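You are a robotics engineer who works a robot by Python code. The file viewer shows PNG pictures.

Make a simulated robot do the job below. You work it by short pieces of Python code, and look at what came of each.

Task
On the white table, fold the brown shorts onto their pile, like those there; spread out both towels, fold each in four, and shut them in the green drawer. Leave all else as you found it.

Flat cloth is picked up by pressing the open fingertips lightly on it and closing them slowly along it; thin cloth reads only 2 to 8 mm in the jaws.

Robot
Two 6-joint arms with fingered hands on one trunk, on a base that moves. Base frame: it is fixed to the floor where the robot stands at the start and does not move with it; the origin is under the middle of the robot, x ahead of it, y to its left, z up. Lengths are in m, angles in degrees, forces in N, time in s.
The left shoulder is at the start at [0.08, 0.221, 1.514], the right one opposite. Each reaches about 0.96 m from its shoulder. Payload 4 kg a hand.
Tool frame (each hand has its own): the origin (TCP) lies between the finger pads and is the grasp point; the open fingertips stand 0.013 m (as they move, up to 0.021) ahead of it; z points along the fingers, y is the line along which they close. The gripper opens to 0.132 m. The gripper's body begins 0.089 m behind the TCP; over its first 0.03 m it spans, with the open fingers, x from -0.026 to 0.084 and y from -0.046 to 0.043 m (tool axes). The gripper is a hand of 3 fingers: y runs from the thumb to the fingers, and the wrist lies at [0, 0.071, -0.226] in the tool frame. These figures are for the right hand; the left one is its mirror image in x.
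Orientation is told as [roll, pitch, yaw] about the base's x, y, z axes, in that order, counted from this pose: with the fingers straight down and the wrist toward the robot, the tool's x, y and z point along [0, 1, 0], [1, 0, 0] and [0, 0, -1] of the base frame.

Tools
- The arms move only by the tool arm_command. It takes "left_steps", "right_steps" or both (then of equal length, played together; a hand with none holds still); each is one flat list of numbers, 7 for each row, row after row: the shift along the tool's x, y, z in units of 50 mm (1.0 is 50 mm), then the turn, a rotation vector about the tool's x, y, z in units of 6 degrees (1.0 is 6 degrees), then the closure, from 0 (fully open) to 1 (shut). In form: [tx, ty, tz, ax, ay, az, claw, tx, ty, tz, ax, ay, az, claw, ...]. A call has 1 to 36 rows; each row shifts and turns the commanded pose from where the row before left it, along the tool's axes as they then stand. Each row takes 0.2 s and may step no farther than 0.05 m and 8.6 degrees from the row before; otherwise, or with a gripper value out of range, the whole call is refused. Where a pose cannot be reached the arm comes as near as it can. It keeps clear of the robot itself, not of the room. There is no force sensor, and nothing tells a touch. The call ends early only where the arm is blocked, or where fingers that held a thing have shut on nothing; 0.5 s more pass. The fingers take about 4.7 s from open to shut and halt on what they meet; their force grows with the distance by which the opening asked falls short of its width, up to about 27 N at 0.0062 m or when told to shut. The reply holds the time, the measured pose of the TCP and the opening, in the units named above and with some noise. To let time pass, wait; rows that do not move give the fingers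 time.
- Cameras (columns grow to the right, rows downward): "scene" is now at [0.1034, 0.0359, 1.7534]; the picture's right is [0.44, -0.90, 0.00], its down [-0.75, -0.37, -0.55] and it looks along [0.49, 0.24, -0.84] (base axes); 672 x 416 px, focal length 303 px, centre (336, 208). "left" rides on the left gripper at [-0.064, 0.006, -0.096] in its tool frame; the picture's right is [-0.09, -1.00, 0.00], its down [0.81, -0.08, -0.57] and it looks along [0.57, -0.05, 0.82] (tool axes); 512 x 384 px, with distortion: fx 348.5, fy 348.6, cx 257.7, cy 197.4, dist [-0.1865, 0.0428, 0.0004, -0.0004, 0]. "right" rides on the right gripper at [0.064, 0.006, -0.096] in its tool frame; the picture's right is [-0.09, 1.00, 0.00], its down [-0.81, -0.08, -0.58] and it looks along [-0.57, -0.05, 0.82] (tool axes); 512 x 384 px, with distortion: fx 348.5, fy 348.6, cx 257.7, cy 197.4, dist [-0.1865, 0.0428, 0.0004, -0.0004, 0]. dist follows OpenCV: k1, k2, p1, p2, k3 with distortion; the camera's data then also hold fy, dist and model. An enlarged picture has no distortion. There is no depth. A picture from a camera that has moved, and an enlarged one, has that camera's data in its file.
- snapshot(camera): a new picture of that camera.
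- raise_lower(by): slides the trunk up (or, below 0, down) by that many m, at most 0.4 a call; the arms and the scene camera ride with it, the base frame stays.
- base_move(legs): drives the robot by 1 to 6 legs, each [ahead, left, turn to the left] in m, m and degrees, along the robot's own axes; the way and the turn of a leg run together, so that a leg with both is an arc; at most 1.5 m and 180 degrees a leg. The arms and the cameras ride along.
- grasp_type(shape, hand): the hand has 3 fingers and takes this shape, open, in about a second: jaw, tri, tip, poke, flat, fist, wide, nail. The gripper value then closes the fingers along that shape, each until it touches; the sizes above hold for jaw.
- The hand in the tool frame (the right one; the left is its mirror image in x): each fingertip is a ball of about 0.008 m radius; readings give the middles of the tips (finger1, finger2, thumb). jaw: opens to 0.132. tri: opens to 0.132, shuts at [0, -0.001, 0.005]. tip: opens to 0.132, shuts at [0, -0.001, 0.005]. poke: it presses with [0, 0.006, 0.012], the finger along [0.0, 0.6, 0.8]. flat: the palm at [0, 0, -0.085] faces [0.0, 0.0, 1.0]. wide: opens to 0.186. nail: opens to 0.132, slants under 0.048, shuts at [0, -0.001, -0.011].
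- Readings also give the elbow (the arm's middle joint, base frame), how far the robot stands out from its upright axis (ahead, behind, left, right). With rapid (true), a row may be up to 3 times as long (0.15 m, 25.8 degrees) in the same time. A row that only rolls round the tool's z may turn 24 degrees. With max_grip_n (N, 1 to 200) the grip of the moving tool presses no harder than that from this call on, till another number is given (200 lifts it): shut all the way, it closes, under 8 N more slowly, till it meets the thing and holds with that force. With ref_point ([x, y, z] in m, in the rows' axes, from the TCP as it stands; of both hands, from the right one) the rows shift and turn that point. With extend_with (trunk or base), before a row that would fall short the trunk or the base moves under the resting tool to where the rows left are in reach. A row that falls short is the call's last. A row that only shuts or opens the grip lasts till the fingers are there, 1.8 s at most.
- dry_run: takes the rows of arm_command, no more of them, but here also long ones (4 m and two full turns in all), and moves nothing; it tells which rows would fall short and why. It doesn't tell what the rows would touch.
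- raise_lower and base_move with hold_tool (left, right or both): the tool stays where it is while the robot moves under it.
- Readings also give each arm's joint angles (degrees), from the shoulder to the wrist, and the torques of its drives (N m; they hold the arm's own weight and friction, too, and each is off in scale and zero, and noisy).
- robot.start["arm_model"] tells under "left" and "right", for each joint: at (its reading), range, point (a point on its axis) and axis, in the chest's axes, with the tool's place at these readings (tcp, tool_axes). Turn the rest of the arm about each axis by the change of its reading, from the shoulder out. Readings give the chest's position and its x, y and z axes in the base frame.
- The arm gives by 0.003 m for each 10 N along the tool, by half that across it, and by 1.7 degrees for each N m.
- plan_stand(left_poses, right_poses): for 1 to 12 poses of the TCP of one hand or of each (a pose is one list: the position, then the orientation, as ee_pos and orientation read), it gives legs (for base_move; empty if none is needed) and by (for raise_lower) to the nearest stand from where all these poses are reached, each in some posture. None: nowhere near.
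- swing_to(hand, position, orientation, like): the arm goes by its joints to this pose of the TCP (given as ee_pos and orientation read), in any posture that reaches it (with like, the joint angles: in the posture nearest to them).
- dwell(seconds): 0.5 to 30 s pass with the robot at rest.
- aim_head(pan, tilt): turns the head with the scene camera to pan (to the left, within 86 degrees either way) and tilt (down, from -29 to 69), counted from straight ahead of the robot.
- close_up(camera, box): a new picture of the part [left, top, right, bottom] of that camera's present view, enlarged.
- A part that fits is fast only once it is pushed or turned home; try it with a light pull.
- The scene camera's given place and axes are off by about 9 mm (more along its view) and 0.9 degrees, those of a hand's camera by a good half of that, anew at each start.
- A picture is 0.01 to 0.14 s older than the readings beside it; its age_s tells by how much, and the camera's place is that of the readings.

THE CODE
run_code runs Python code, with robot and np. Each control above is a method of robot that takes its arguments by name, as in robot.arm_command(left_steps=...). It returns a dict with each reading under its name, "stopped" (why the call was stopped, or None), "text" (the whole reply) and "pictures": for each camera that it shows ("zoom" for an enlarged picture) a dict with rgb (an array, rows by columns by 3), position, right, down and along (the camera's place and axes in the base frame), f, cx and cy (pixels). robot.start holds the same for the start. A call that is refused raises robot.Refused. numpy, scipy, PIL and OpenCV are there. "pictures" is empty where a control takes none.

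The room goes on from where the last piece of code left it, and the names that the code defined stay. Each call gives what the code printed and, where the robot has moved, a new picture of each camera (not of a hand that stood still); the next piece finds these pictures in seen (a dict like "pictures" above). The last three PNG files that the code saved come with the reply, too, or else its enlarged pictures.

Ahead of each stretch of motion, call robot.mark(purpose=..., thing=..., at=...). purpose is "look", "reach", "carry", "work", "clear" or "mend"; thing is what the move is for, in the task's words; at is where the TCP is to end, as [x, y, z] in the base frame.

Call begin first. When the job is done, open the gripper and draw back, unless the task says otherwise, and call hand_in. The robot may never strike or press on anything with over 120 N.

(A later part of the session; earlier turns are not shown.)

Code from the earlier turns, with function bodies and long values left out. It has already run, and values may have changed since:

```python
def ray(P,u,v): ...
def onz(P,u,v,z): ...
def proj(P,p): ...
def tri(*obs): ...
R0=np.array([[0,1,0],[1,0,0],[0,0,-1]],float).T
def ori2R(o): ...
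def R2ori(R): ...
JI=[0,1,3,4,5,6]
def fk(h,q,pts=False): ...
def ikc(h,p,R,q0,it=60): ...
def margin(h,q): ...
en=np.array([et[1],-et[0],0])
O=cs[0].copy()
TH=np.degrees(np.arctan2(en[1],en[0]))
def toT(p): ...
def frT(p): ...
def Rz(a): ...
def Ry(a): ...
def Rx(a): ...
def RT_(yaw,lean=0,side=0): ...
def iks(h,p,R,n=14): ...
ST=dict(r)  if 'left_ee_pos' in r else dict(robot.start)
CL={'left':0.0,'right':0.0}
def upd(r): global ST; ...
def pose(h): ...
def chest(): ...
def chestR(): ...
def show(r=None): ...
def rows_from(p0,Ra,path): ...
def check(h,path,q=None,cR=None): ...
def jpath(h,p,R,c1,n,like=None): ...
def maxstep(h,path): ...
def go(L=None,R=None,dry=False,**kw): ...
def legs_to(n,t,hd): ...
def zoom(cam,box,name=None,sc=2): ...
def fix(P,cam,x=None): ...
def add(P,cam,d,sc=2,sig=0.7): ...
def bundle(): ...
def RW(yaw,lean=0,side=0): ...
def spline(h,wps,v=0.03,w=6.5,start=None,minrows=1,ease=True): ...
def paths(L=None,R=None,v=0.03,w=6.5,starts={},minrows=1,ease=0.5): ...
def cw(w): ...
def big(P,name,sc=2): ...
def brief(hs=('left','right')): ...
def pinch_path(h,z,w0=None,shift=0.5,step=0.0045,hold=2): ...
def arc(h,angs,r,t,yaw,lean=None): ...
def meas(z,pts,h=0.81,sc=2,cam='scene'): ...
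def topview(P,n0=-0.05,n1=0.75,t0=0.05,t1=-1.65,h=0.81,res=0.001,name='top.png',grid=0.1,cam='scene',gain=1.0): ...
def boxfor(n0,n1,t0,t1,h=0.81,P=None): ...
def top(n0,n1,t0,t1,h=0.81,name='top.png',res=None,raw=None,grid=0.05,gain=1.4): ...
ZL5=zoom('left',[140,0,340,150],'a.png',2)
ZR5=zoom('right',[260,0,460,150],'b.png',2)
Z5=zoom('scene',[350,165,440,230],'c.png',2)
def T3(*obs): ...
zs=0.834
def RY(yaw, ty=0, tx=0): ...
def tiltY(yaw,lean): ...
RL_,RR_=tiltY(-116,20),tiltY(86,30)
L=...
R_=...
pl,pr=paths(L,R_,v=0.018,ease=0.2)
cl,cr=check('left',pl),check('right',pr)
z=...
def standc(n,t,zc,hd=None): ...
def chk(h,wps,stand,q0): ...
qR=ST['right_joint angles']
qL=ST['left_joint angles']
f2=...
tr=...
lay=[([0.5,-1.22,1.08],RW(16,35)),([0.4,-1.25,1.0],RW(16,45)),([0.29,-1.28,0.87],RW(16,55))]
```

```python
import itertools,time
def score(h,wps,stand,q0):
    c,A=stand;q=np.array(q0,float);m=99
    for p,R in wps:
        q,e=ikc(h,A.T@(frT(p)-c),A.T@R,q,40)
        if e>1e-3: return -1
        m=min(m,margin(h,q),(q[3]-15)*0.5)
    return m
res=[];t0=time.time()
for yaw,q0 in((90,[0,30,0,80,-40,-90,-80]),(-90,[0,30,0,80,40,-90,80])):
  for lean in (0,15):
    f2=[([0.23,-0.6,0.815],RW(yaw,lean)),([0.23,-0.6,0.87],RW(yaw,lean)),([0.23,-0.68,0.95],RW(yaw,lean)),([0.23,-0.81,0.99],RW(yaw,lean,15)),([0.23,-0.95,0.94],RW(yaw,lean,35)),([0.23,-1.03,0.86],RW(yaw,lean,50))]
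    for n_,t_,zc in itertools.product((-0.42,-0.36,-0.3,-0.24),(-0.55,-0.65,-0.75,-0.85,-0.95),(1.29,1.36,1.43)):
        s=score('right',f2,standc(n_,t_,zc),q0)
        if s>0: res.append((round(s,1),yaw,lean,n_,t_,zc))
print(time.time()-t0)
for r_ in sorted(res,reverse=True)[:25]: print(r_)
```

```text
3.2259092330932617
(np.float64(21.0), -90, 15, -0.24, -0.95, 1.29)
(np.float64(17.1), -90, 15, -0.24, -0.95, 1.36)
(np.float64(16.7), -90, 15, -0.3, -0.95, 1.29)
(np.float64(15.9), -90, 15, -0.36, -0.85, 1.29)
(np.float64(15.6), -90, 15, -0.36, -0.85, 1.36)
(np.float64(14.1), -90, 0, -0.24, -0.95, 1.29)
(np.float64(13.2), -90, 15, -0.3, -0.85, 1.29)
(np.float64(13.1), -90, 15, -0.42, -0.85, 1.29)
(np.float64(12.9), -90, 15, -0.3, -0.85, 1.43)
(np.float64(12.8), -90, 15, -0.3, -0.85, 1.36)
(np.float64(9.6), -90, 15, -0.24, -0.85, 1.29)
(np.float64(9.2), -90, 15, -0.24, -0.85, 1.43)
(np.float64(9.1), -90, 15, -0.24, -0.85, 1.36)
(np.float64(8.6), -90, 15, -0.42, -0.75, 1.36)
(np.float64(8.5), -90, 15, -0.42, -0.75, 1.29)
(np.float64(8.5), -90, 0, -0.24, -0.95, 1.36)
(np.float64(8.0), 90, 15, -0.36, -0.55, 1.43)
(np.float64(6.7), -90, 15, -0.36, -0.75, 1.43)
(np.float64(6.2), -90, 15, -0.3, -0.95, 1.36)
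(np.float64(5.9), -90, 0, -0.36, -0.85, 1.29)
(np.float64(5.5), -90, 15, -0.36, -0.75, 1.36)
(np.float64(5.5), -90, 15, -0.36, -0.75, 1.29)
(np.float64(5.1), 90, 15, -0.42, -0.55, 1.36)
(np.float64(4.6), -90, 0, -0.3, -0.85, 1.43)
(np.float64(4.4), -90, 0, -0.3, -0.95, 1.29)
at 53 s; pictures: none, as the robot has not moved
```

```python
def relT(x,y,z):
    b=toT(list(ST['robot x, y, heading'][:2])+[0]);return np.array([b[0]+x,b[1]+y,z])
pr=jpath('right',frT(relT(0.46,0.17,0.95)),RW(-90,15),cw(.06),32,like=[40,20,0,110,30,-80,100])
pl=jpath('left',frT(relT(0.33,0.52,1.0)),RW(-90,20,-15),0,32)
for a,b in zip(pl[::3],pr[::3]): print(toT(a[0]),R2ori(a[1]).round(),toT(b[0]),R2ori(b[1]).round())
go(pl,pr,dry=True)
```

```text
Traceback (most recent call last):
  File "code31", line 5, in <module>
    pl=jpath('left',frT(relT(0.33,0.52,1.0)),RW(-90,20,-15),0,32)
  File "code8", line 34, in jpath
    q1,e=ikc(h,A.T@(p-c),A.T@R,q0 if like is None else like,200);assert e<2e-3,(e,q1)
                                                                        ^^^^^^
AssertionError: (np.float64(0.05146271821564114), array([  58.7823,   16.9586,    0.    ,  136.2817,    0.047 , -115.    , -139.4147]))
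at 53 s; pictures: none, as the robot has not moved
```

```python
def qpose(h,q):
    c,A=chestR();T,RT=fk(h,q);return A@T+c,A@RT
q=[45,15,0,125,-30,-80,-120]
p,R=qpose('left',q);print(toT(p)-relT(0,0,0),R2ori(R))
pl=jpath('left',p,R,0,32,like=q)
for a,b in zip(pl[::3],pr[::3]): print(toT(a[0]),R2ori(a[1]).round(),toT(b[0]),R2ori(b[1]).round())
go(pl,pr,dry=True)
```

```text
[0.4419 0.6455 1.0153] [ 36.8524  15.8507 -82.1864]
[ 0.0729 -0.6576  0.8814] [  20.    0. -126.] [ 0.0066 -0.9364  0.8832] [-37.  -3.  88.]
[ 0.0829 -0.6282  0.8892] [  21.    1. -123.] [ 0.0298 -0.9054  0.8965] [-44. -14.  83.]
[ 0.0927 -0.5884  0.8997] [  23.    2. -120.] [ 0.0552 -0.8717  0.917 ] [-51. -29.  77.]
[ 0.0993 -0.5398  0.9123] [  25.    3. -115.] [ 0.0786 -0.8419  0.941 ] [-54. -47.  68.]
[ 0.1003 -0.4846  0.9267] [  27.    5. -111.] [ 0.0962 -0.8193  0.9612] [-43. -66.  46.]
[ 0.094  -0.426   0.9423] [  29.    7. -106.] [ 0.1051 -0.8015  0.9709] [ 14. -73. -22.]
[ 0.0798 -0.3673  0.9584] [  31.    9. -100.] [ 0.1026 -0.7827  0.9685] [ 44. -57. -64.]
[ 0.0589 -0.3121  0.9744] [ 33.  11. -95.] [ 0.0878 -0.7581  0.9588] [ 44. -38. -77.]
[ 0.0337 -0.2634  0.9893] [ 34.  13. -90.] [ 0.0625 -0.7279  0.9495] [ 37. -21. -86.]
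[ 0.0075 -0.2237  1.0024] [ 36.  14. -86.] [ 0.0323 -0.6966  0.946 ] [ 27.  -9. -93.]
[-0.0155 -0.1945  1.0126] [ 37.  16. -83.] [ 0.0041 -0.6698  0.9485] [ 18.  -2. -99.]
left 32 {'err': np.float64(0.0002), 'margin': np.float64(18.0), 'maxstep': np.float64(2.3), 'elbow_z': np.float64(0.914), 'q': [45.0, 15.0, 0.0, 125.0, -30.0, -80.0, -120.0]} [0.021 1.892]
right 32 {'err': np.float64(0.0), 'margin': np.float64(12.2), 'maxstep': np.float64(8.3), 'elbow_z': np.float64(0.907), 'q': [-45.0, 23.0, 0.0, 111.0, 18.0, -96.0, 138.0]} [0.016 8.218]
every row is in reach
left fingertips at the last pose, as now bent (base frame): [[0.723, 0.448, 0.983], [0.742, 0.446, 0.997], [0.712, 0.589, 1.031]]
right fingertips at the last pose, as now bent (base frame): [[0.65, -0.031, 0.949], [0.628, -0.026, 0.942], [0.665, 0.12, 0.947]]
at 53 s; pictures: scene
```

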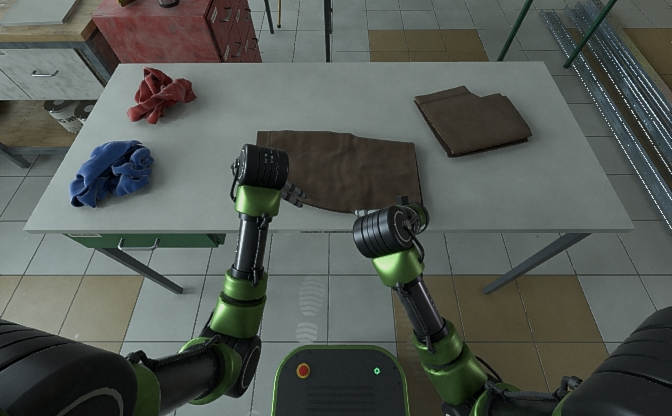

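```python
def drive(n,t,hd=None,**kw):
    a,l,dh=legs_to(n,t,TH if hd is None else hd);c_,s_=np.cos(np.radians(dh/2)),np.sin(np.radians(dh/2))
    return upd(robot.base_move(legs=[[float(a*c_+l*s_),float(-a*s_+l*c_),float(dh)]],**kw))
def run(L=None,R=None,mm=1,**kw):
    gk={k:kw.pop(k) for k in('max_grip_n',) if k in kw}
    pl,pr=paths(L,R,**kw);ok=True
    for h,p in(('left',pl),('right',pr)):
        if p is not None:
            c=check(h,p);print(h,len(p),{k:(float(v) if k!='q' else v) for k,v in c.items()})
            if c['err']>0.001 or c['margin']<mm: ok=False
    if not ok: raise RuntimeError('path not feasible; nothing moved')
    rr=go(pl,pr,**gk);brief([h for h,p in(('left',pl),('right',pr)) if p is not None]);return rr
robot.mark(purpose='reach',thing='brown shorts',at=frT([0.225,-0.595,0.86]).tolist())
go(pl,pr);drive(-0.26,-0.97);show()
run(R=[([0.225,-0.594,0.865],RW(-90,0,-6),cw(.05))])
z=top(-0.05,0.45,-0.5,-1.2)
```

```text
t 63.0 stopped None base [0.3422, -0.2122, -10.3] baseT [-0.2614 -0.9716] chest z 1.2835
  left T [ 0.1786 -0.3246  1.0139] ori [36.9, 15.6, -82.0] w 0.132 q [45.2, 14.6, 0.0, 126.0, -29.8, -80.5, -120.0]
     tips [[-0.0119, 0.0737, 0.0064], [0.0121, 0.0743, 0.0051], [-0.0006, -0.0743, 0.0041]] tq [0.34, 14.76, 0.07, 5.37, -0.34, 0.78, 0.21]
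  right T [ 0.1966 -0.8003  0.9504] ori [15.1, 0.1, -100.2] w 0.0592 q [-45.0, 22.7, 0.0, 112.7, 18.4, -96.0, 138.0]
     tips [[0.0123, 0.0384, 0.0054], [-0.0127, 0.0377, 0.0053], [0.0007, -0.0389, 0.0047]] tq [0.44, 16.28, -0.13, 6.15, 0.28, 0.62, -0.04]
right 10 {'err': 0.0002, 'margin': 20.3, 'maxstep': 10.6, 'elbow_z': 0.958, 'q': [-53.0, 58.0, 0.0, 35.0, 21.0, -66.0, 140.0]}
r [ 0.2251 -0.5943  0.8651] [0.1, -6.1, -100.7] w 0.0502 tq 25.74 7.76 0.3 tipz [0.0053, 0.0055, 0.0048] tipy [0.0326, 0.0334, -0.0337]
at 66 s; pictures: scene, right, left, top.png
```

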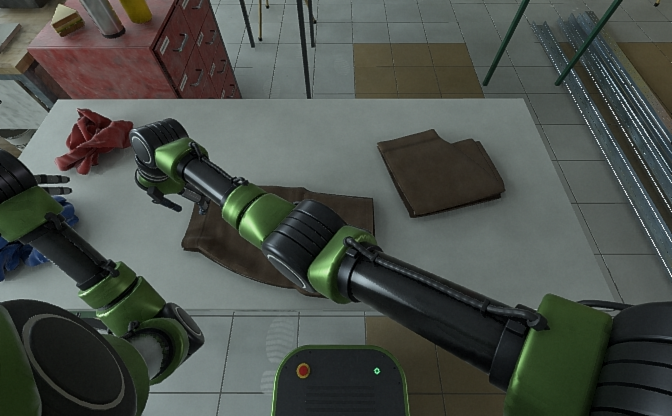

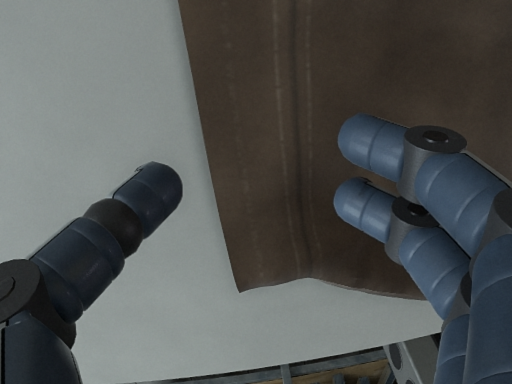

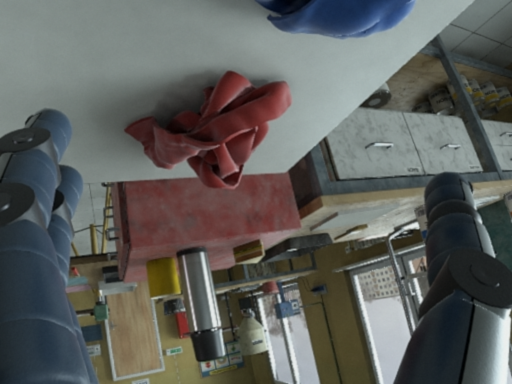

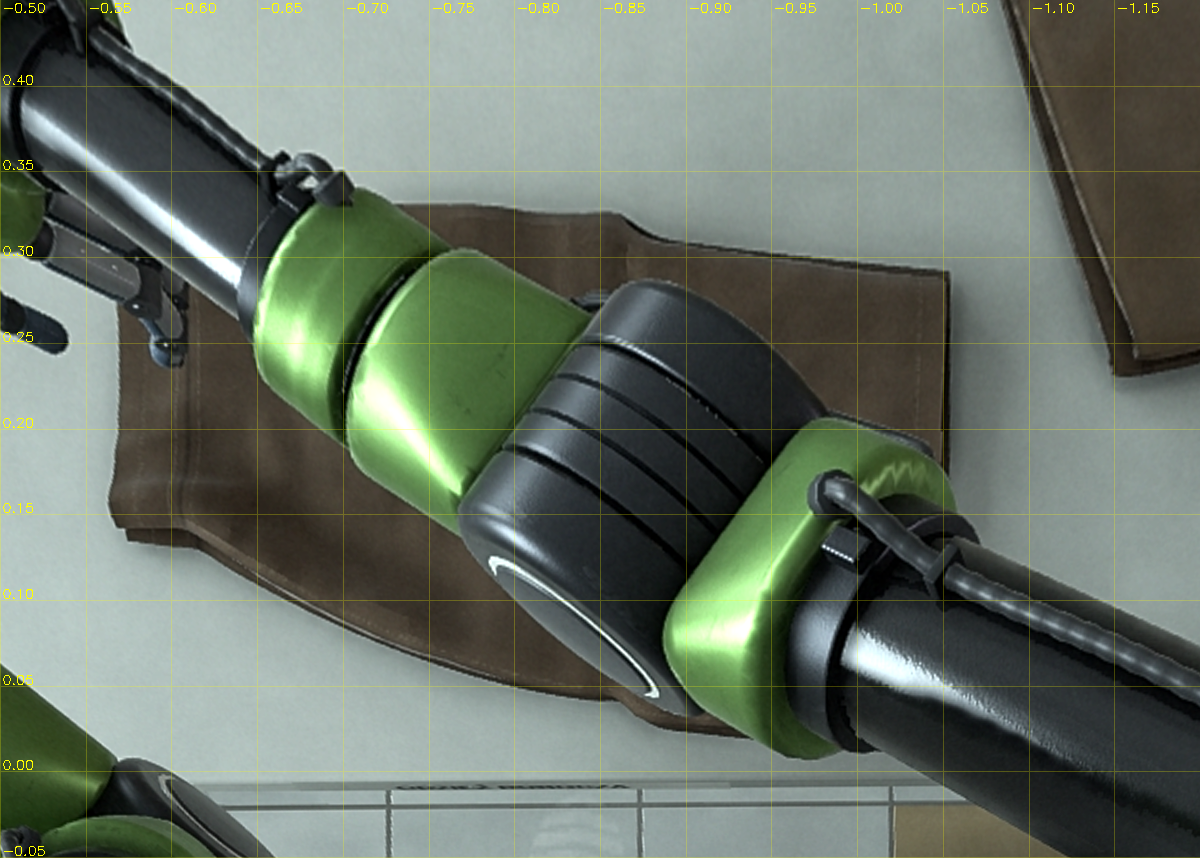

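```python
meas(seen['right'],[(180,0),(205,150),(238,290)],h=0.818,sc=1,cam='right')
robot.mark(purpose='work',thing='brown shorts',at=frT([0.225,-0.617,0.814]).tolist())
run(R=[([0.225,-0.595,0.83],RW(-90,0,-6),cw(.05)),([0.225,-0.595,0.814],RW(-90,0,-6),cw(.05))],v=0.012)
big(robot.snapshot(camera='right')['pictures']['right'],'a.png',1)
```

```text
(180, 0) [ 0.2807 -0.575   0.818 ]
(205, 150) [ 0.2184 -0.574   0.818 ]
(238, 290) [ 0.1232 -0.5763  0.818 ]
right 6 {'err': 0.0002, 'margin': 13.7, 'maxstep': 5.6, 'elbow_z': 1.117, 'q': [-53.0, 63.0, 0.0, 16.0, 25.0, -53.0, 133.0]}
r [ 0.225  -0.5928  0.8176] [0.0, -5.4, -100.2] w 0.0496 tq 21.51 5.54 0.36 tipz [0.0055, 0.0055, 0.0038] tipy [0.0336, 0.0334, -0.0324]
at 68 s; pictures: scene, right, a.png
```

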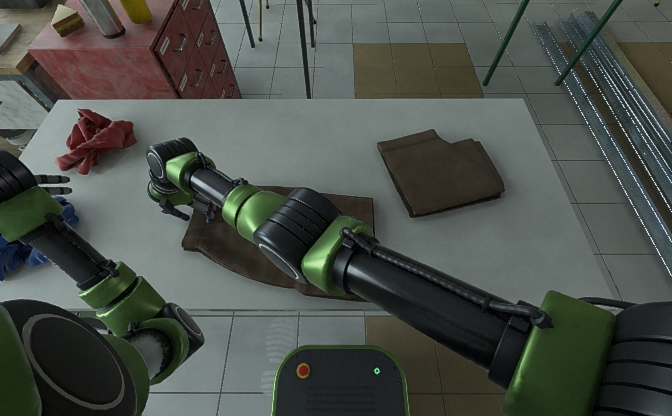

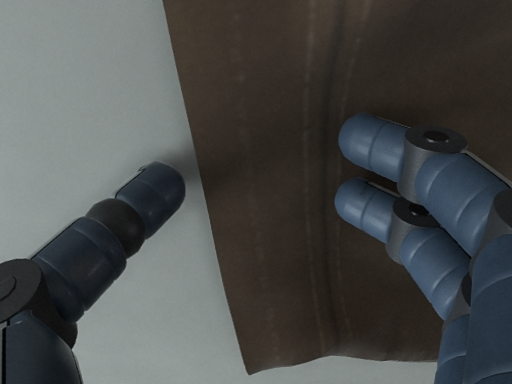

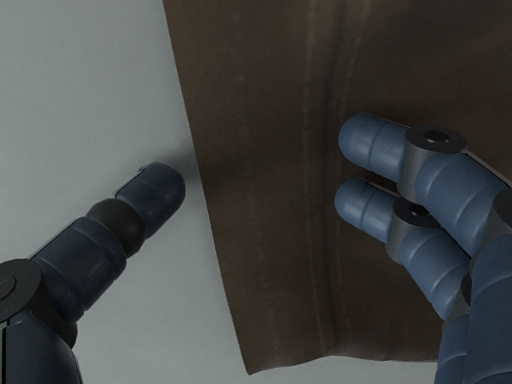

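```python
CMD={'left':None,'right':(frT([0.225,-0.595,0.814]),RW(-90,0,-6))}
def mpose(h): return np.array(ST[h+'_ee_pos']),ori2R(ST[h+'_orientation'])
def pose(h): return CMD[h] if CMD[h] is not None else mpose(h)
def resync(*hs):
    for h in hs or('left','right'): CMD[h]=None
def go(L=None,R=None,dry=False,**kw):
    paths={h:p for h,p in(('left',L),('right',R)) if p is not None}
    n=max(len(p) for p in paths.values())
    for h in paths: paths[h]=list(paths[h])+[paths[h][-1]]*(n-len(paths[h]))
    if dry:
        for h in paths: print(h,len(paths[h]),check(h,paths[h]),np.round(maxstep(h,paths[h]),3))
        rr=robot.dry_run(**{h+'_steps':rows_from(*pose(h),paths[h][:36]) for h in paths});print(rr['text'][:700]);return rr
    for i in range(0,n,36):
        rr=upd(robot.arm_command(**{h+'_steps':rows_from(*pose(h),paths[h][i:i+36]) for h in paths},**kw))
        for h in paths:
            e=paths[h][i:i+36][-1];CL[h]=e[2];CMD[h]=(e[0],e[1])
            d=np.linalg.norm(mpose(h)[0]-e[0])
            if d>0.008: print(h,'off by',d)
            if rr['stopped'] or d>0.02 or (d>0.0012 and e[0][2]>0.87): CMD[h]=None
        if rr['stopped']: print('STOPPED',rr['stopped']);break
    return rr
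_drive=drive
def drive(*a,**k):
    r=_drive(*a,**k);resync();return r
def lift(by,**k):
    r=upd(robot.raise_lower(by=float(by),**k));resync();return r
go(R=pinch_path('right',0.813,w0=0.05,shift=0.45));brief(['right'])
big(robot.snapshot(camera='right')['pictures']['right'],'a.png',1)
G2=toT(pose('right')[0]);print(G2)
run(R=[(G2+[0,-0.006,0.05],RW(-90,0,-4),1)],v=0.015)
zoom('scene',[160,150,290,280],'b.png',1)
```

```text
r [ 0.2252 -0.6133  0.8162] [0.1, -5.6, -100.3] w 0.0136 tq 19.74 5.11 -0.26 tipz [0.0019, 0.0018, -0.0003] tipy [0.0084, 0.0073, -0.0088]
[ 0.225  -0.6151  0.813 ]
right 5 {'err': 0.0001, 'margin': 31.8, 'maxstep': 3.9, 'elbow_z': 1.07, 'q': [-52.0, 50.0, 0.0, 51.0, 23.0, -72.0, 140.0]}
r [ 0.225  -0.6218  0.8629] [0.0, -4.1, -100.3] w 0.0114 tq 25.47 8.41 0.34 tipz [0.0035, 0.0018, 0.0009] tipy [0.0077, 0.0073, -0.0082]
at 73 s; pictures: scene, right, a.png, b.png
```

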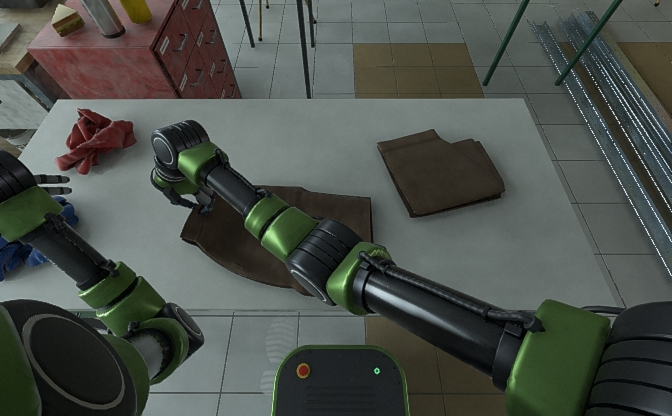

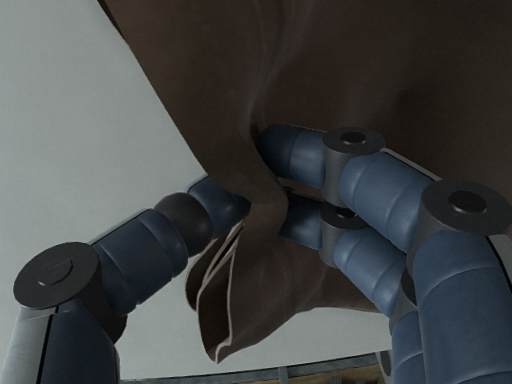

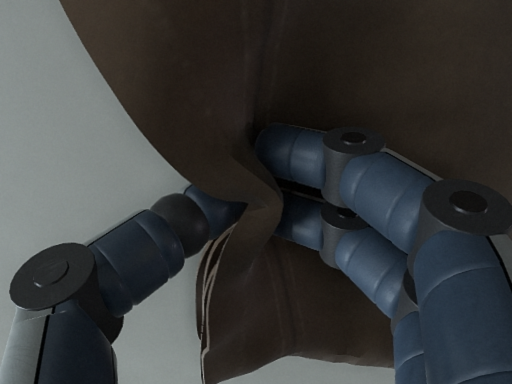

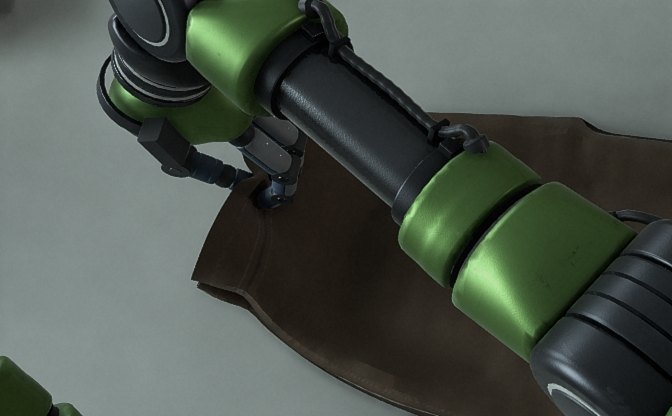

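```python
robot.mark(purpose='work',thing='brown shorts',at=frT([0.225,-1.01,0.86]).tolist())
run(R=[([0.225,-0.665,0.92],RW(-90,0,3),1),([0.225,-0.745,0.965],RW(-90,0,15),1),([0.225,-0.835,0.975],RW(-90,0,28),1),([0.225,-0.925,0.94],RW(-90,0,42),1),([0.225,-0.995,0.872],RW(-90,0,55),1)],v=0.028)
z=top(-0.05,0.45,-0.6,-1.3,raw='a.png')
```

```text
right 21 {'err': 0.0, 'margin': 21.8, 'maxstep': 6.4, 'elbow_z': 0.912, 'q': [5.0, 4.0, 0.0, 98.0, 96.0, -93.0, 102.0]}
r [ 0.2259 -0.9957  0.8714] [-0.2, 54.8, -100.5] w 0.0108 tq 11.13 7.76 0.26 tipz [0.0021, 0.0018, 0.0005] tipy [0.0069, 0.0073, -0.0077]
at 78 s; pictures: scene, right, a.png, top.png
```

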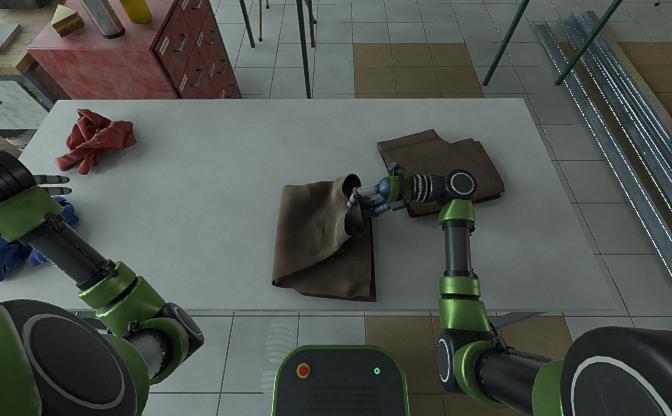

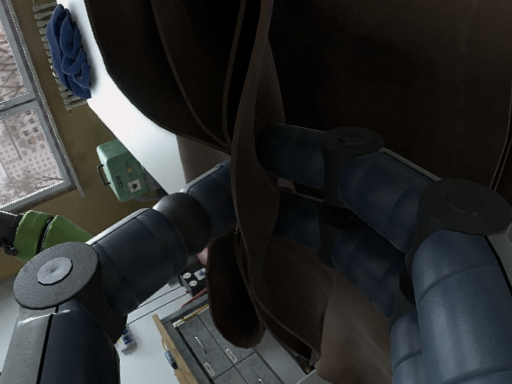

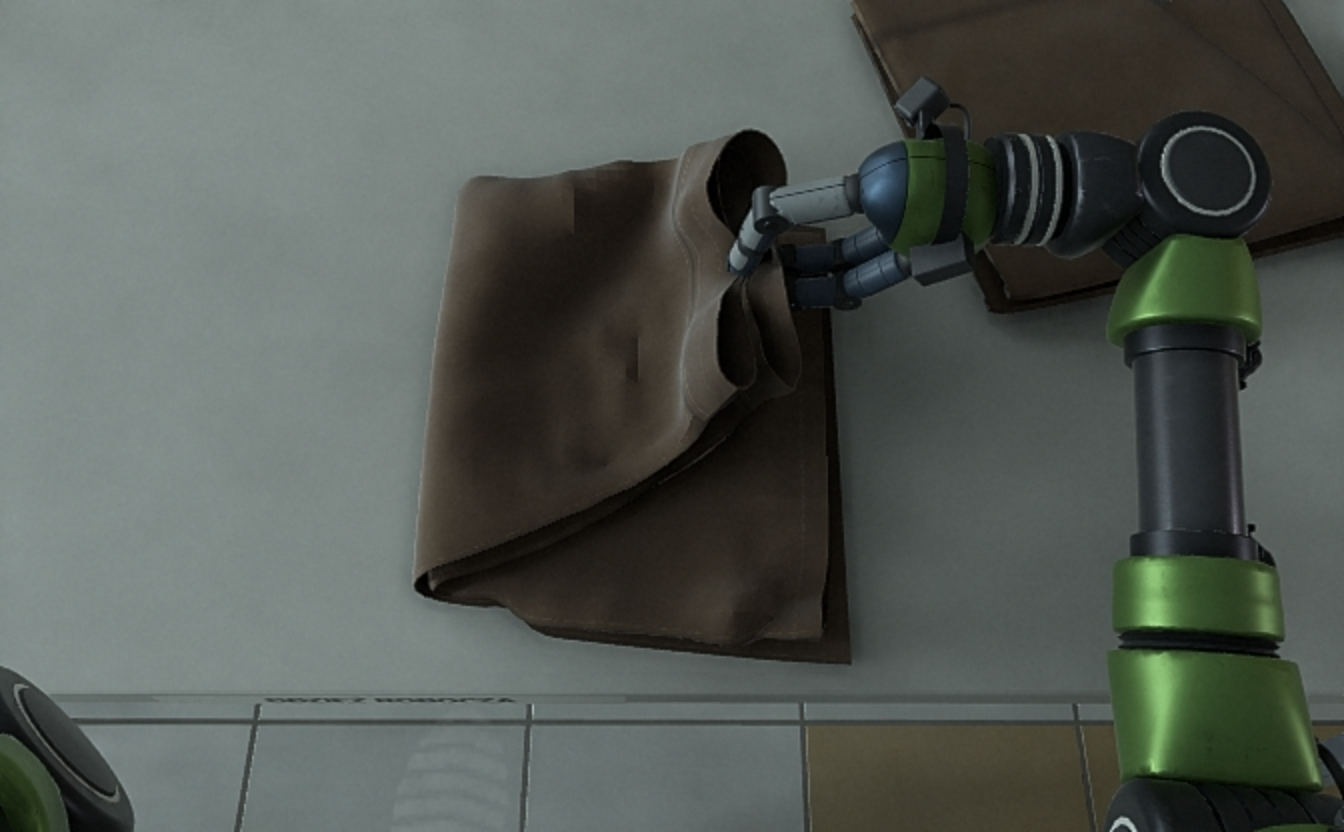

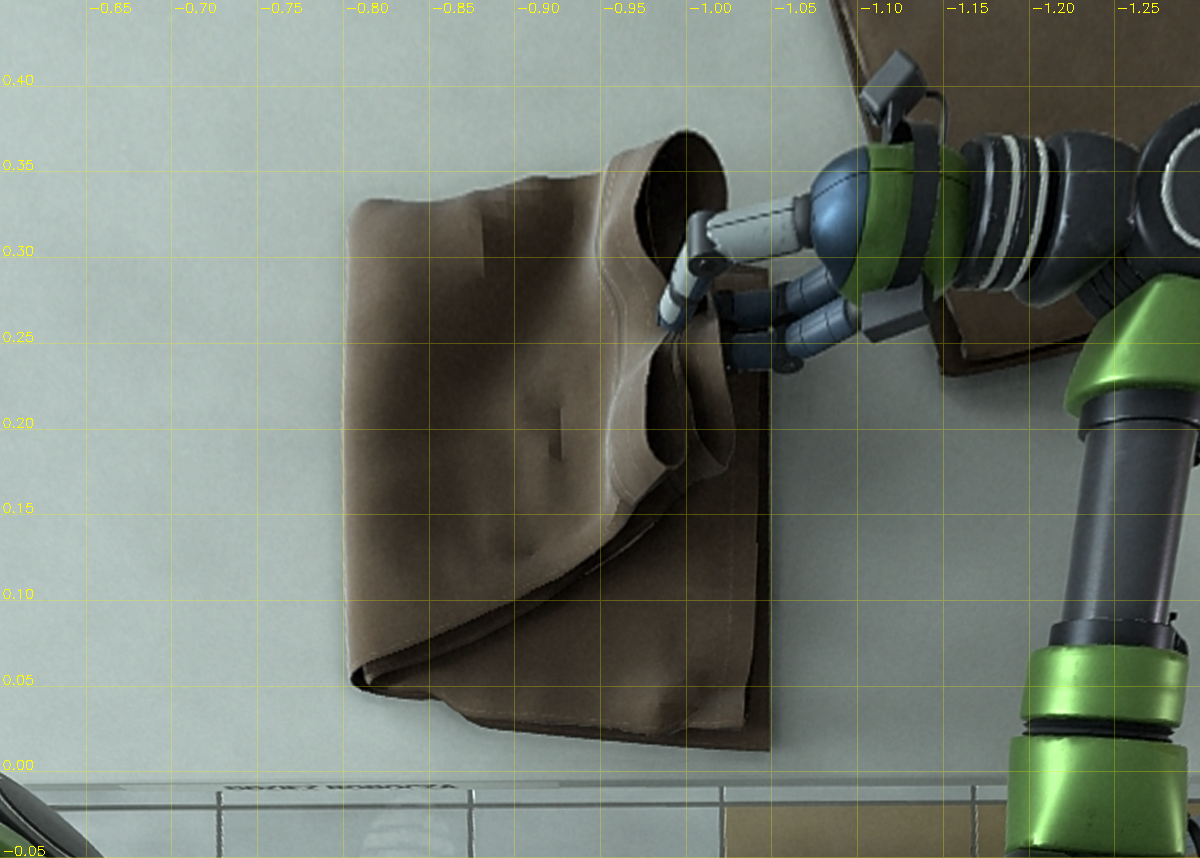

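```python
run(R=[([0.225,-1.027,0.853],RW(-90,0,60),1)],v=0.012)
robot.mark(purpose='clear',thing='brown shorts',at=frT([0.2,-1.08,0.93]).tolist())
run(R=[([0.225,-1.03,0.858],RW(-90,0,60),cw(.036)),([0.225,-1.085,0.866],RW(-90,0,56),cw(.045)),([0.21,-1.10,0.93],RW(-90,0,40),cw(.06))],v=0.018,ease=0.2)
z=top(-0.05,0.45,-0.6,-1.3,raw='a.png')
```

```text
right 4 {'err': 0.0, 'margin': 16.7, 'maxstep': 2.1, 'elbow_z': 0.912, 'q': [10.0, 4.0, 0.0, 91.0, 101.0, -98.0, 97.0]}
r [ 0.2247 -1.0267  0.8531] [-0.2, 60.2, -100.5] w 0.0108 tq 11.44 7.15 0.06 tipz [0.0021, 0.0018, 0.0005] tipy [0.0069, 0.0073, -0.0077]
right 15 {'err': 0.0, 'margin': 6.7, 'maxstep': 4.4, 'elbow_z': 0.912, 'q': [16.0, 8.0, 0.0, 112.0, 89.0, -108.0, 119.0]}
r [ 0.2101 -1.1007  0.9293] [-0.1, 40.4, -100.7] w 0.0592 tq 12.28 6.69 0.36 tipz [0.0045, 0.0063, 0.0034] tipy [0.0372, 0.0369, -0.0387]
at 83 s; pictures: scene, right, a.png, top.png
```

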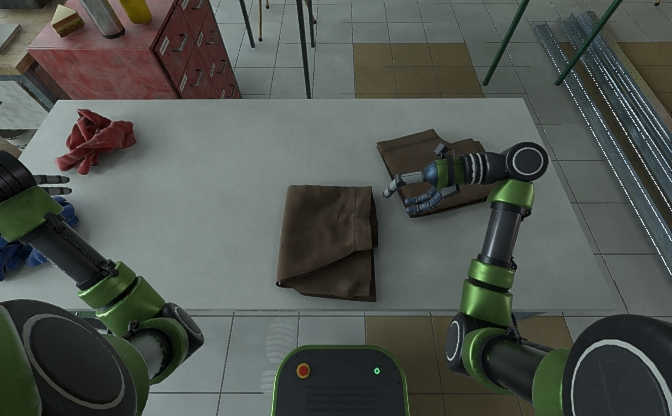

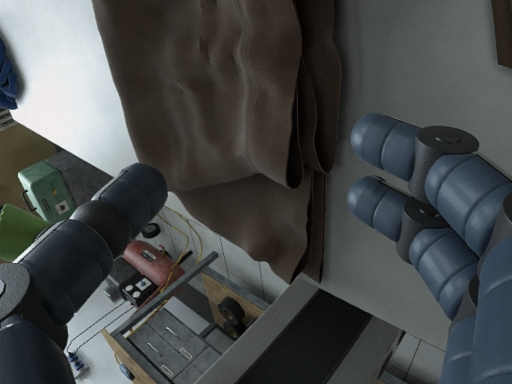

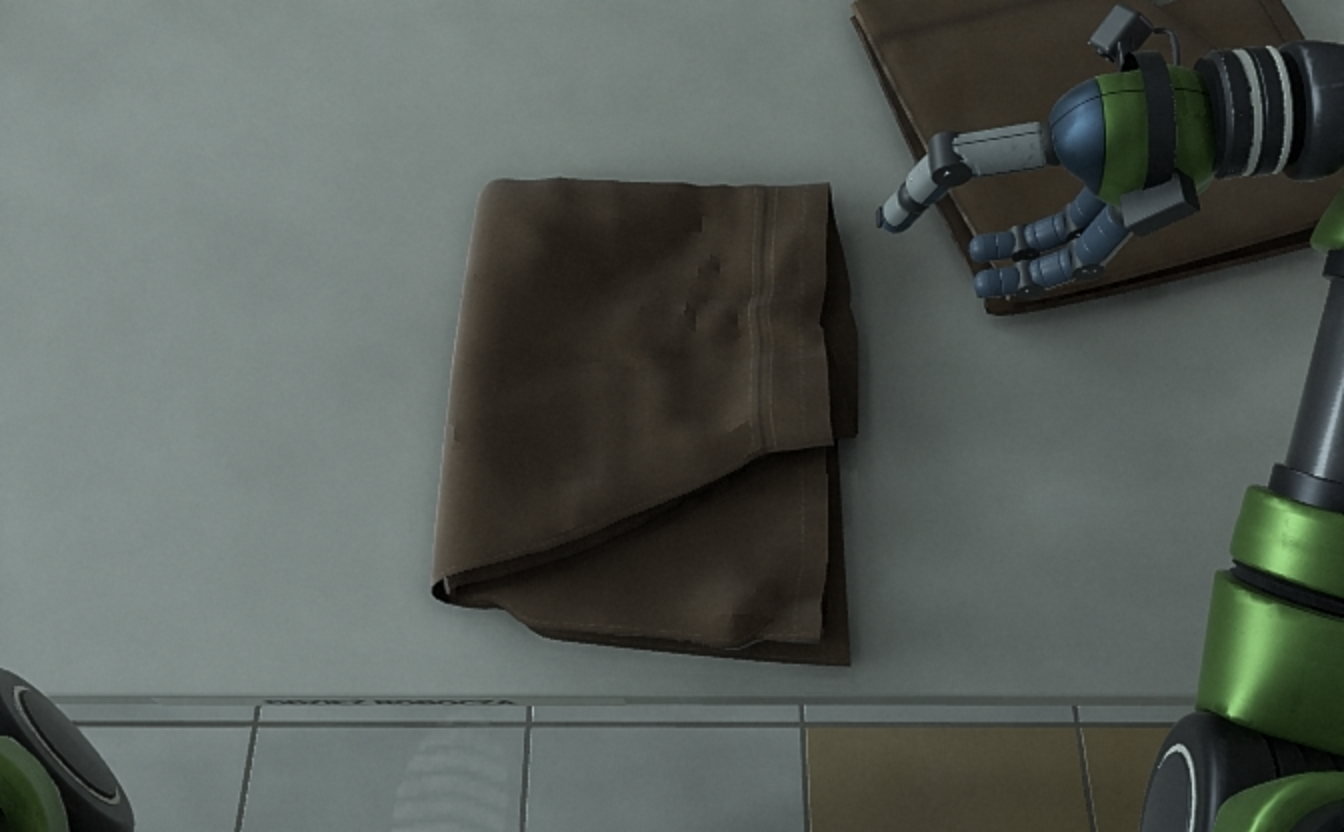

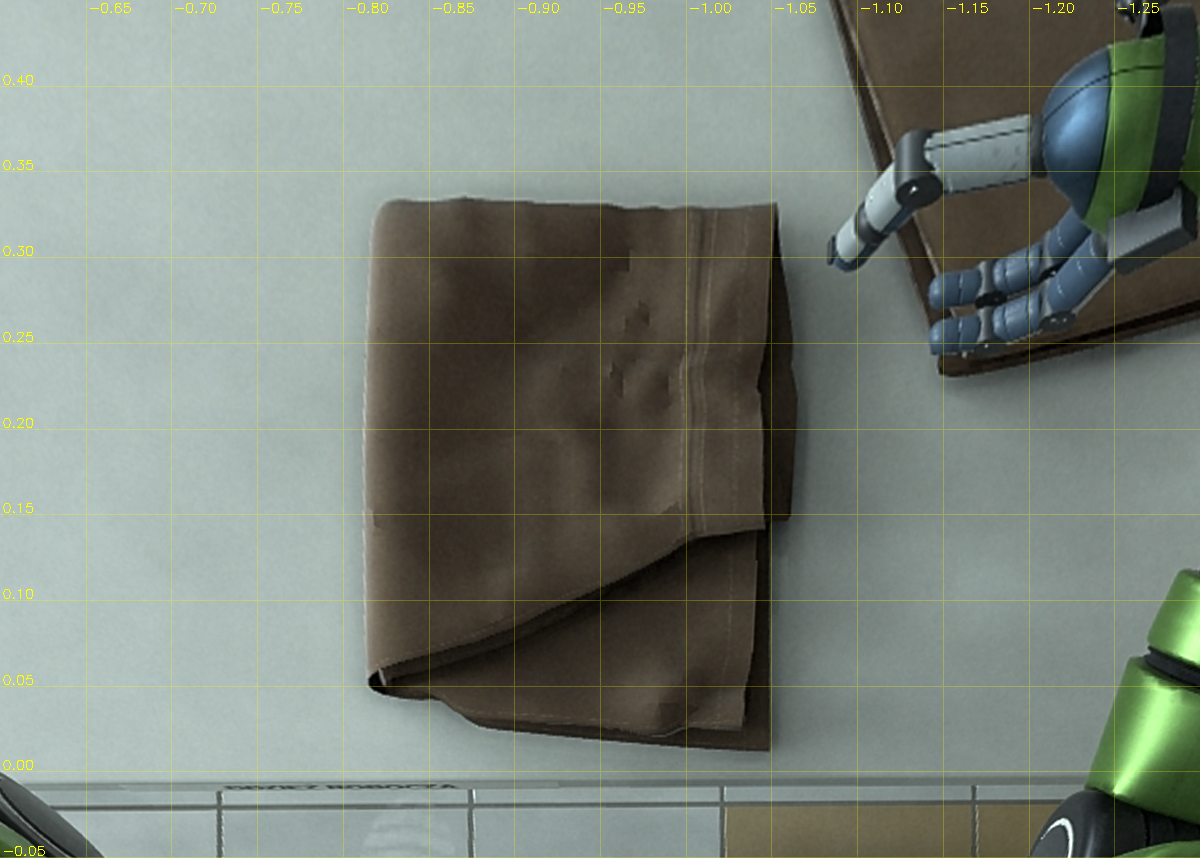

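```python
robot.mark(purpose='reach',thing='brown shorts',at=frT([0.185,-0.832,0.816]).tolist())
run(R=[([0.195,-0.95,0.935],RW(-90,0,12),cw(.055)),([0.185,-0.845,0.885],RW(-90,0,-6),cw(.052)),([0.185,-0.833,0.845],RW(-90,0,-8),cw(.052)),([0.185,-0.833,0.816],RW(-90,0,-8),cw(.052))],v=0.025)
big(robot.snapshot(camera='right')['pictures']['right'],'a.png',1)
```

```text
right 17 {'err': 0.0002, 'margin': 7.5, 'maxstep': 6.4, 'elbow_z': 0.917, 'q': [-41.0, 19.0, 0.0, 96.0, 23.0, -92.0, 137.0]}
r [ 0.1848 -0.8325  0.8193] [-0.1, -7.8, -100.5] w 0.0524 tq 12.14 4.92 0.07 tipz [0.0046, 0.0052, 0.0044] tipy [0.0339, 0.0346, -0.0349]
at 87 s; pictures: scene, right, a.png
```

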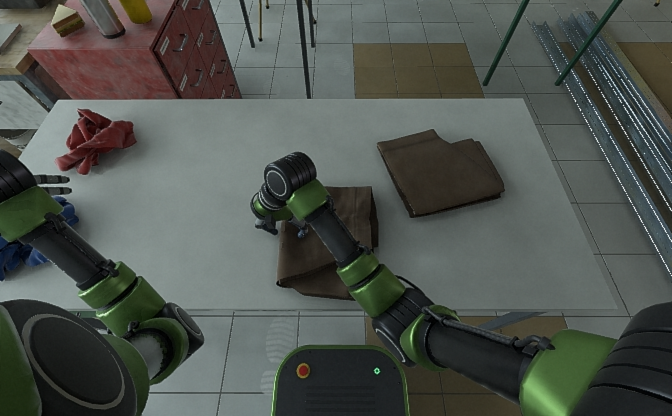

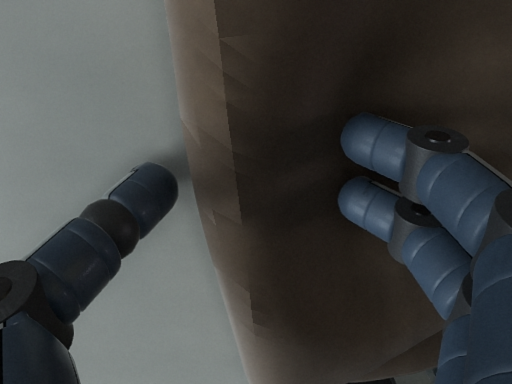

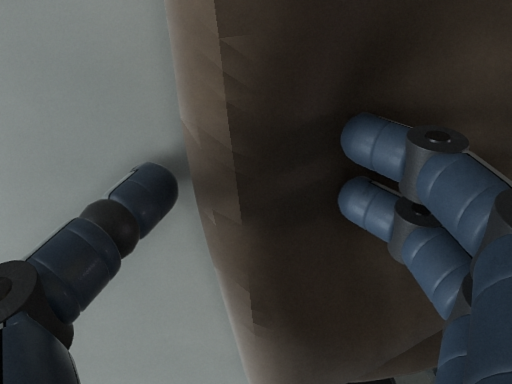

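```python
robot.mark(purpose='carry',thing='brown shorts',at=frT([0.185,-0.865,0.89]).tolist())
go(R=pinch_path('right',0.8145,w0=0.052,shift=0.42));brief(['right'])
G3=toT(pose('right')[0]);print(G3)
run(R=[(G3+[0,-0.014,0.075],RW(-90,0,-20),1)],v=0.018)
zoom('scene',[240,150,420,310],'b.png',1)
```

```text
r [ 0.1851 -0.8508  0.8179] [-0.1, -7.8, -100.4] w 0.0186 tq 10.65 5.42 -0.38 tipz [0.0018, 0.0027, 0.0003] tipy [0.0105, 0.0119, -0.0109]
[ 0.185  -0.8525  0.8145]
right 6 {'err': 0.0002, 'margin': 4.5, 'maxstep': 3.6, 'elbow_z': 0.939, 'q': [-42.0, 25.0, 0.0, 100.0, 16.0, -111.0, 140.0]}
r [ 0.1847 -0.867   0.89  ] [-0.2, -19.7, -100.4] w 0.0172 tq 18.8 6.91 0.14 tipz [0.0022, 0.0032, -0.0003] tipy [0.011, 0.0114, -0.0109]
at 91 s; pictures: scene, right, b.png
```

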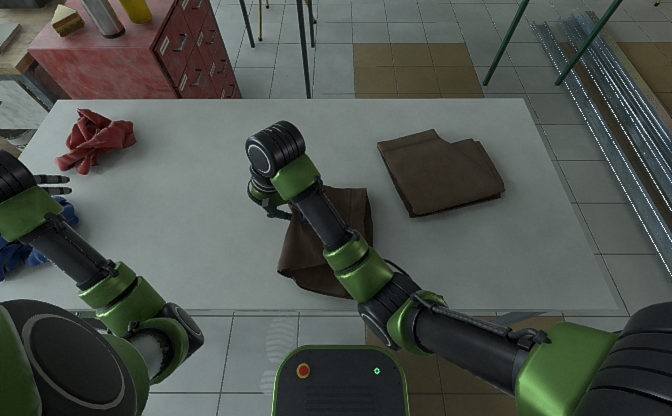

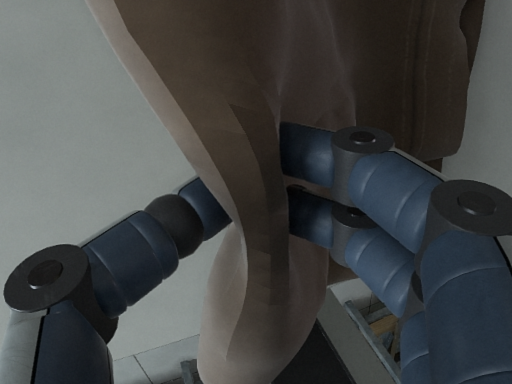

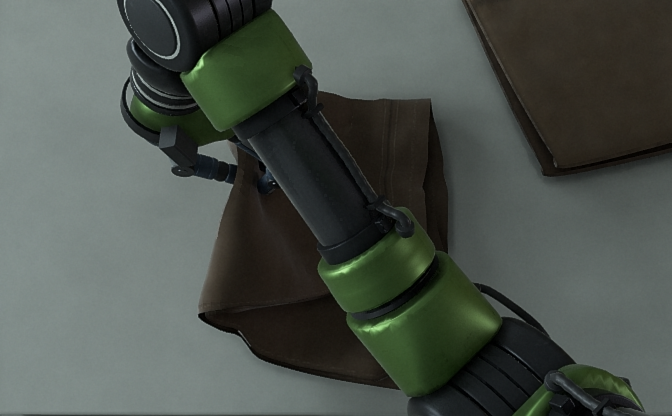

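```python
def RU(yaw,lean): return RW(yaw)@Rx(0) if lean==0 else Rz(TH)@Rz(yaw)@Ry(-lean)@R0   # lean toward the tool's own +y heading
print(np.abs(RU(-90,20)-RW(-90,0,-20)).max())
b=toT(list(ST['robot x, y, heading'][:2])+[0]);q=ST['right_joint angles']
for zc in (1.40,1.46,1.52):
  dz=zc-1.2835
  for lean in (35,45):
    w=[([0.22,-0.92,0.90+dz],RU(-75,30)),([0.28,-1.0,1.09],RU(-55,lean)),([0.36,-1.1,1.09],RU(-25,lean)),([0.44,-1.23,1.09],RU(17,lean)),([0.42,-1.24,1.0],RU(17,lean+5)),([0.36,-1.26,0.92],RU(17,55)),([0.313,-1.273,0.865],RU(17,55))]
    print(zc,lean,chk('right',w,standc(b[0],b[1],zc),q))
print(chk('right',[([0.22,-0.92,0.90],RU(-75,30)),([0.23,-0.93,0.90],RU(-70,35)),([0.24,-0.94,0.91],RU(-70,40))],standc(b[0],b[1],1.2835),q))
```

```text
1.1102230246251565e-16
1.4 35 XX0 XX0 XX0 XX0 XX0 ok19 ok26 [ 19.  -1. 102.   9. -89. -35.]
1.4 45 XX0 XX0 XX0 XX0 ok4 ok19 ok26 [ 19.  -1. 102.   9. -89. -35.]
1.46 35 XX0 XX0 XX0 XX0 ok4 ok29 ok36 [ 19.  -1.  92.   9. -79. -37.]
1.46 45 XX0 XX0 XX0 XX0 ok13 ok29 ok36 [ 19.  -1.  92.   9. -79. -37.]
1.52 35 XX0 XX0 XX0 XX0 ok13 ok39 ok46 [ 19.   1.  80.   9. -69. -38.]
1.52 45 XX0 XX0 ok1 ok6 ok23 ok39 ok46 [ 19.   1.  80.   9. -69. -38.]
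XX0 XX0 XX0 [ -41.   28.   96.    0. -115.  111.]
at 91 s; pictures: none, as the robot has not moved
```

```python
for zc in (1.4835,1.5035):
  z0=0.89+zc-1.2835
  for lean in (50,60):
    w=[([0.24,-0.88,z0],RU(-82,24)),([0.30,-0.93,z0-.005],RU(-62,lean-15)),([0.36,-1.02,z0-.01],RU(-35,lean-5)),([0.41,-1.12,z0-.01],RU(-10,lean)),([0.45,-1.23,z0-.015],RU(17,lean)),([0.42,-1.24,1.0],RU(17,lean)),([0.36,-1.26,0.92],RU(17,55)),([0.313,-1.273,0.865],RU(17,55))]
    print(zc,lean,chk('right',w,standc(b[0],b[1],zc),q))
```

```text
1.4835 50 ok3 XX0 XX0 ok4 ok8 ok17 ok32 ok40 [ 19.  -1.  87.   9. -75. -37.]
1.4835 60 ok3 XX0 ok5 ok16 ok18 ok28 ok32 ok40 [ 19.  -1.  87.   9. -75. -37.]
1.5035 50 ok3 XX0 XX0 ok4 ok8 ok20 ok36 ok43 [ 19.   0.  83.   9. -72. -38.]
1.5035 60 ok3 XX0 ok5 ok16 ok18 ok31 ok36 ok43 [ 19.   0.  83.   9. -72. -38.]
at 91 s; pictures: none, as the robot has not moved
```

```python
robot.mark(purpose='carry',thing='brown shorts',at=frT([0.45,-1.23,1.085]).tolist())
lift(0.21);brief(['right'])
pr=jpath('right',frT([0.45,-1.232,1.09]),RU(17,56),1,24)
for a in pr[::3]: print(toT(a[0]),R2ori(a[1]).round())
c=check('right',pr);print(c,maxstep('right',pr))
if c['err']<0.001 and min(a[0][2] for a in pr)>1.07:
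    go(R=pr);brief(['right'])
zoom('scene',[340,60,560,240],'b.png',2)
```

```text
r [ 0.1841 -0.867   1.0993] [-0.2, -19.7, -100.3] w 0.0172 tq 18.9 7.44 0.08 tipz [0.004, 0.0032, -0.0003] tipy [0.0102, 0.0114, -0.0109]
[ 0.1973 -0.875   1.098 ] [  1. -20. -99.]
[ 0.2503 -0.9093  1.0943] [  7. -21. -91.]
[ 0.3135 -0.9561  1.0929] [ 14. -25. -82.]
[ 0.3742 -1.0111  1.0948] [ 20. -32. -70.]
[ 0.4214 -1.069   1.0983] [ 23. -40. -57.]
[ 0.4494 -1.1247  1.1   ] [ 21. -48. -40.]
[ 0.4586 -1.1741  1.0981] [ 14. -54. -21.]
[ 0.455  -1.2134  1.0933] [  5. -56.  -3.]
{'err': np.float64(0.0002), 'margin': np.float64(4.6), 'maxstep': np.float64(8.6), 'elbow_z': np.float64(1.158), 'q': [10.0, 21.0, 0.0, 95.0, 7.0, -102.0, -24.0]} (np.float64(0.027525218552788656), np.float64(5.87380549270658))
r [ 0.4503 -1.2331  1.0921] [0.0, -56.2, 6.3] w 0.0164 tq 19.03 8.22 0.81 tipz [0.004, 0.0032, -0.0003] tipy [0.0102, 0.0114, -0.0109]
at 100 s; pictures: scene, right, left, b.png
```

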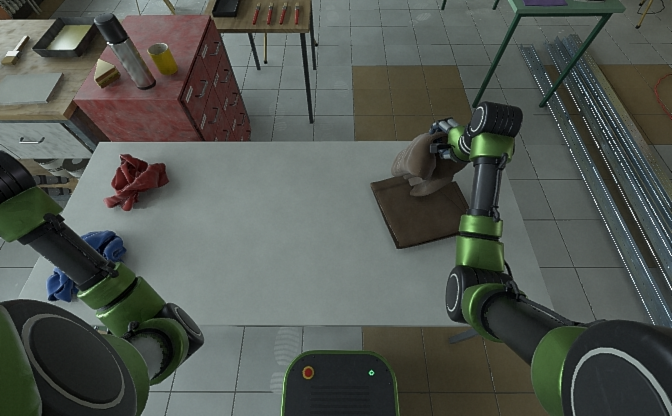

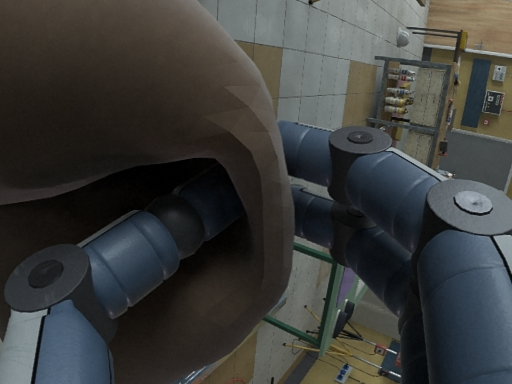

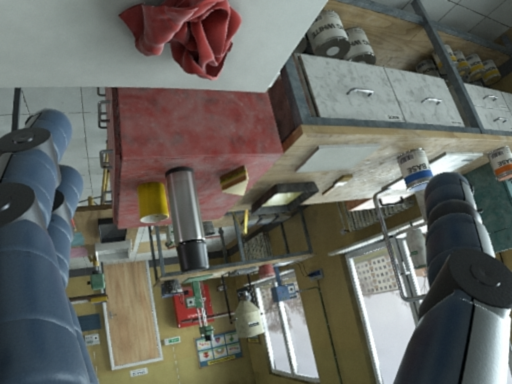

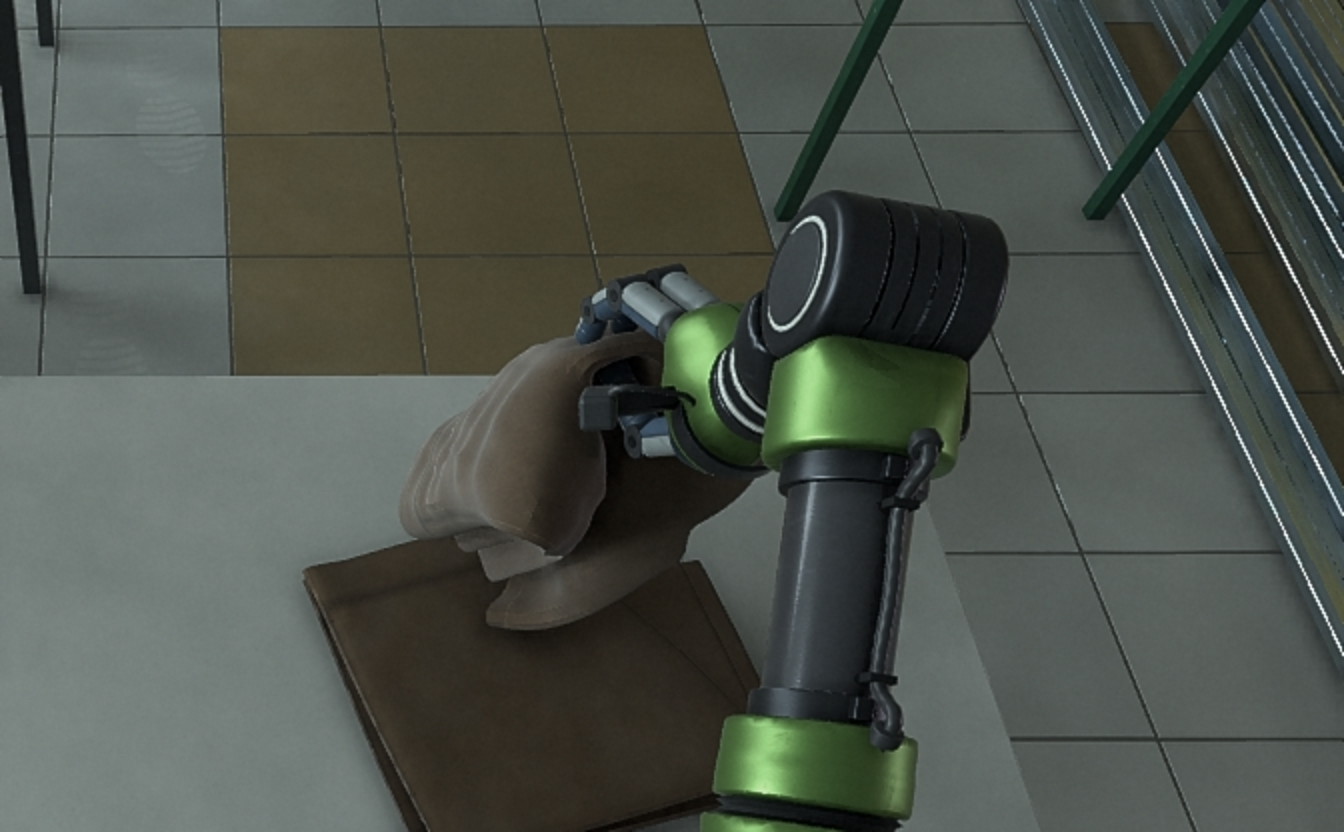

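```python
u=np.array([np.cos(np.radians(17)),np.sin(np.radians(17)),0]);vv=np.array([u[1],-u[0],0]);PF=np.array([0.313,-1.273,0])
robot.mark(purpose='carry',thing='brown shorts',at=frT(PF+0.03*u+[0,0,0.9]).tolist())
run(R=[(PF+0.235*u+[0,0,1.075],RU(17,45),1),(PF+0.225*u+[0,0,1.04],RU(17,42),1),(PF+0.13*u+[0,0,0.99],RU(17,45),1),(PF+0.035*u+[0,0,0.915],RU(17,50),1)],v=0.022)
z=top(0.1,0.7,-0.95,-1.6,h=0.83,raw='a.png')
```

```text
right 21 {'err': 0.0002, 'margin': 13.2, 'maxstep': 5.7, 'elbow_z': 1.124, 'q': [15.0, 5.0, 0.0, 89.0, 5.0, -86.0, -32.0]}
r [ 0.3472 -1.2621  0.9151] [-0.1, -49.9, 6.8] w 0.0144 tq 11.82 7.39 0.23 tipz [0.004, 0.0032, 0.0006] tipy [0.0102, 0.0114, -0.01]
at 105 s; pictures: scene, right, a.png, top.png
```

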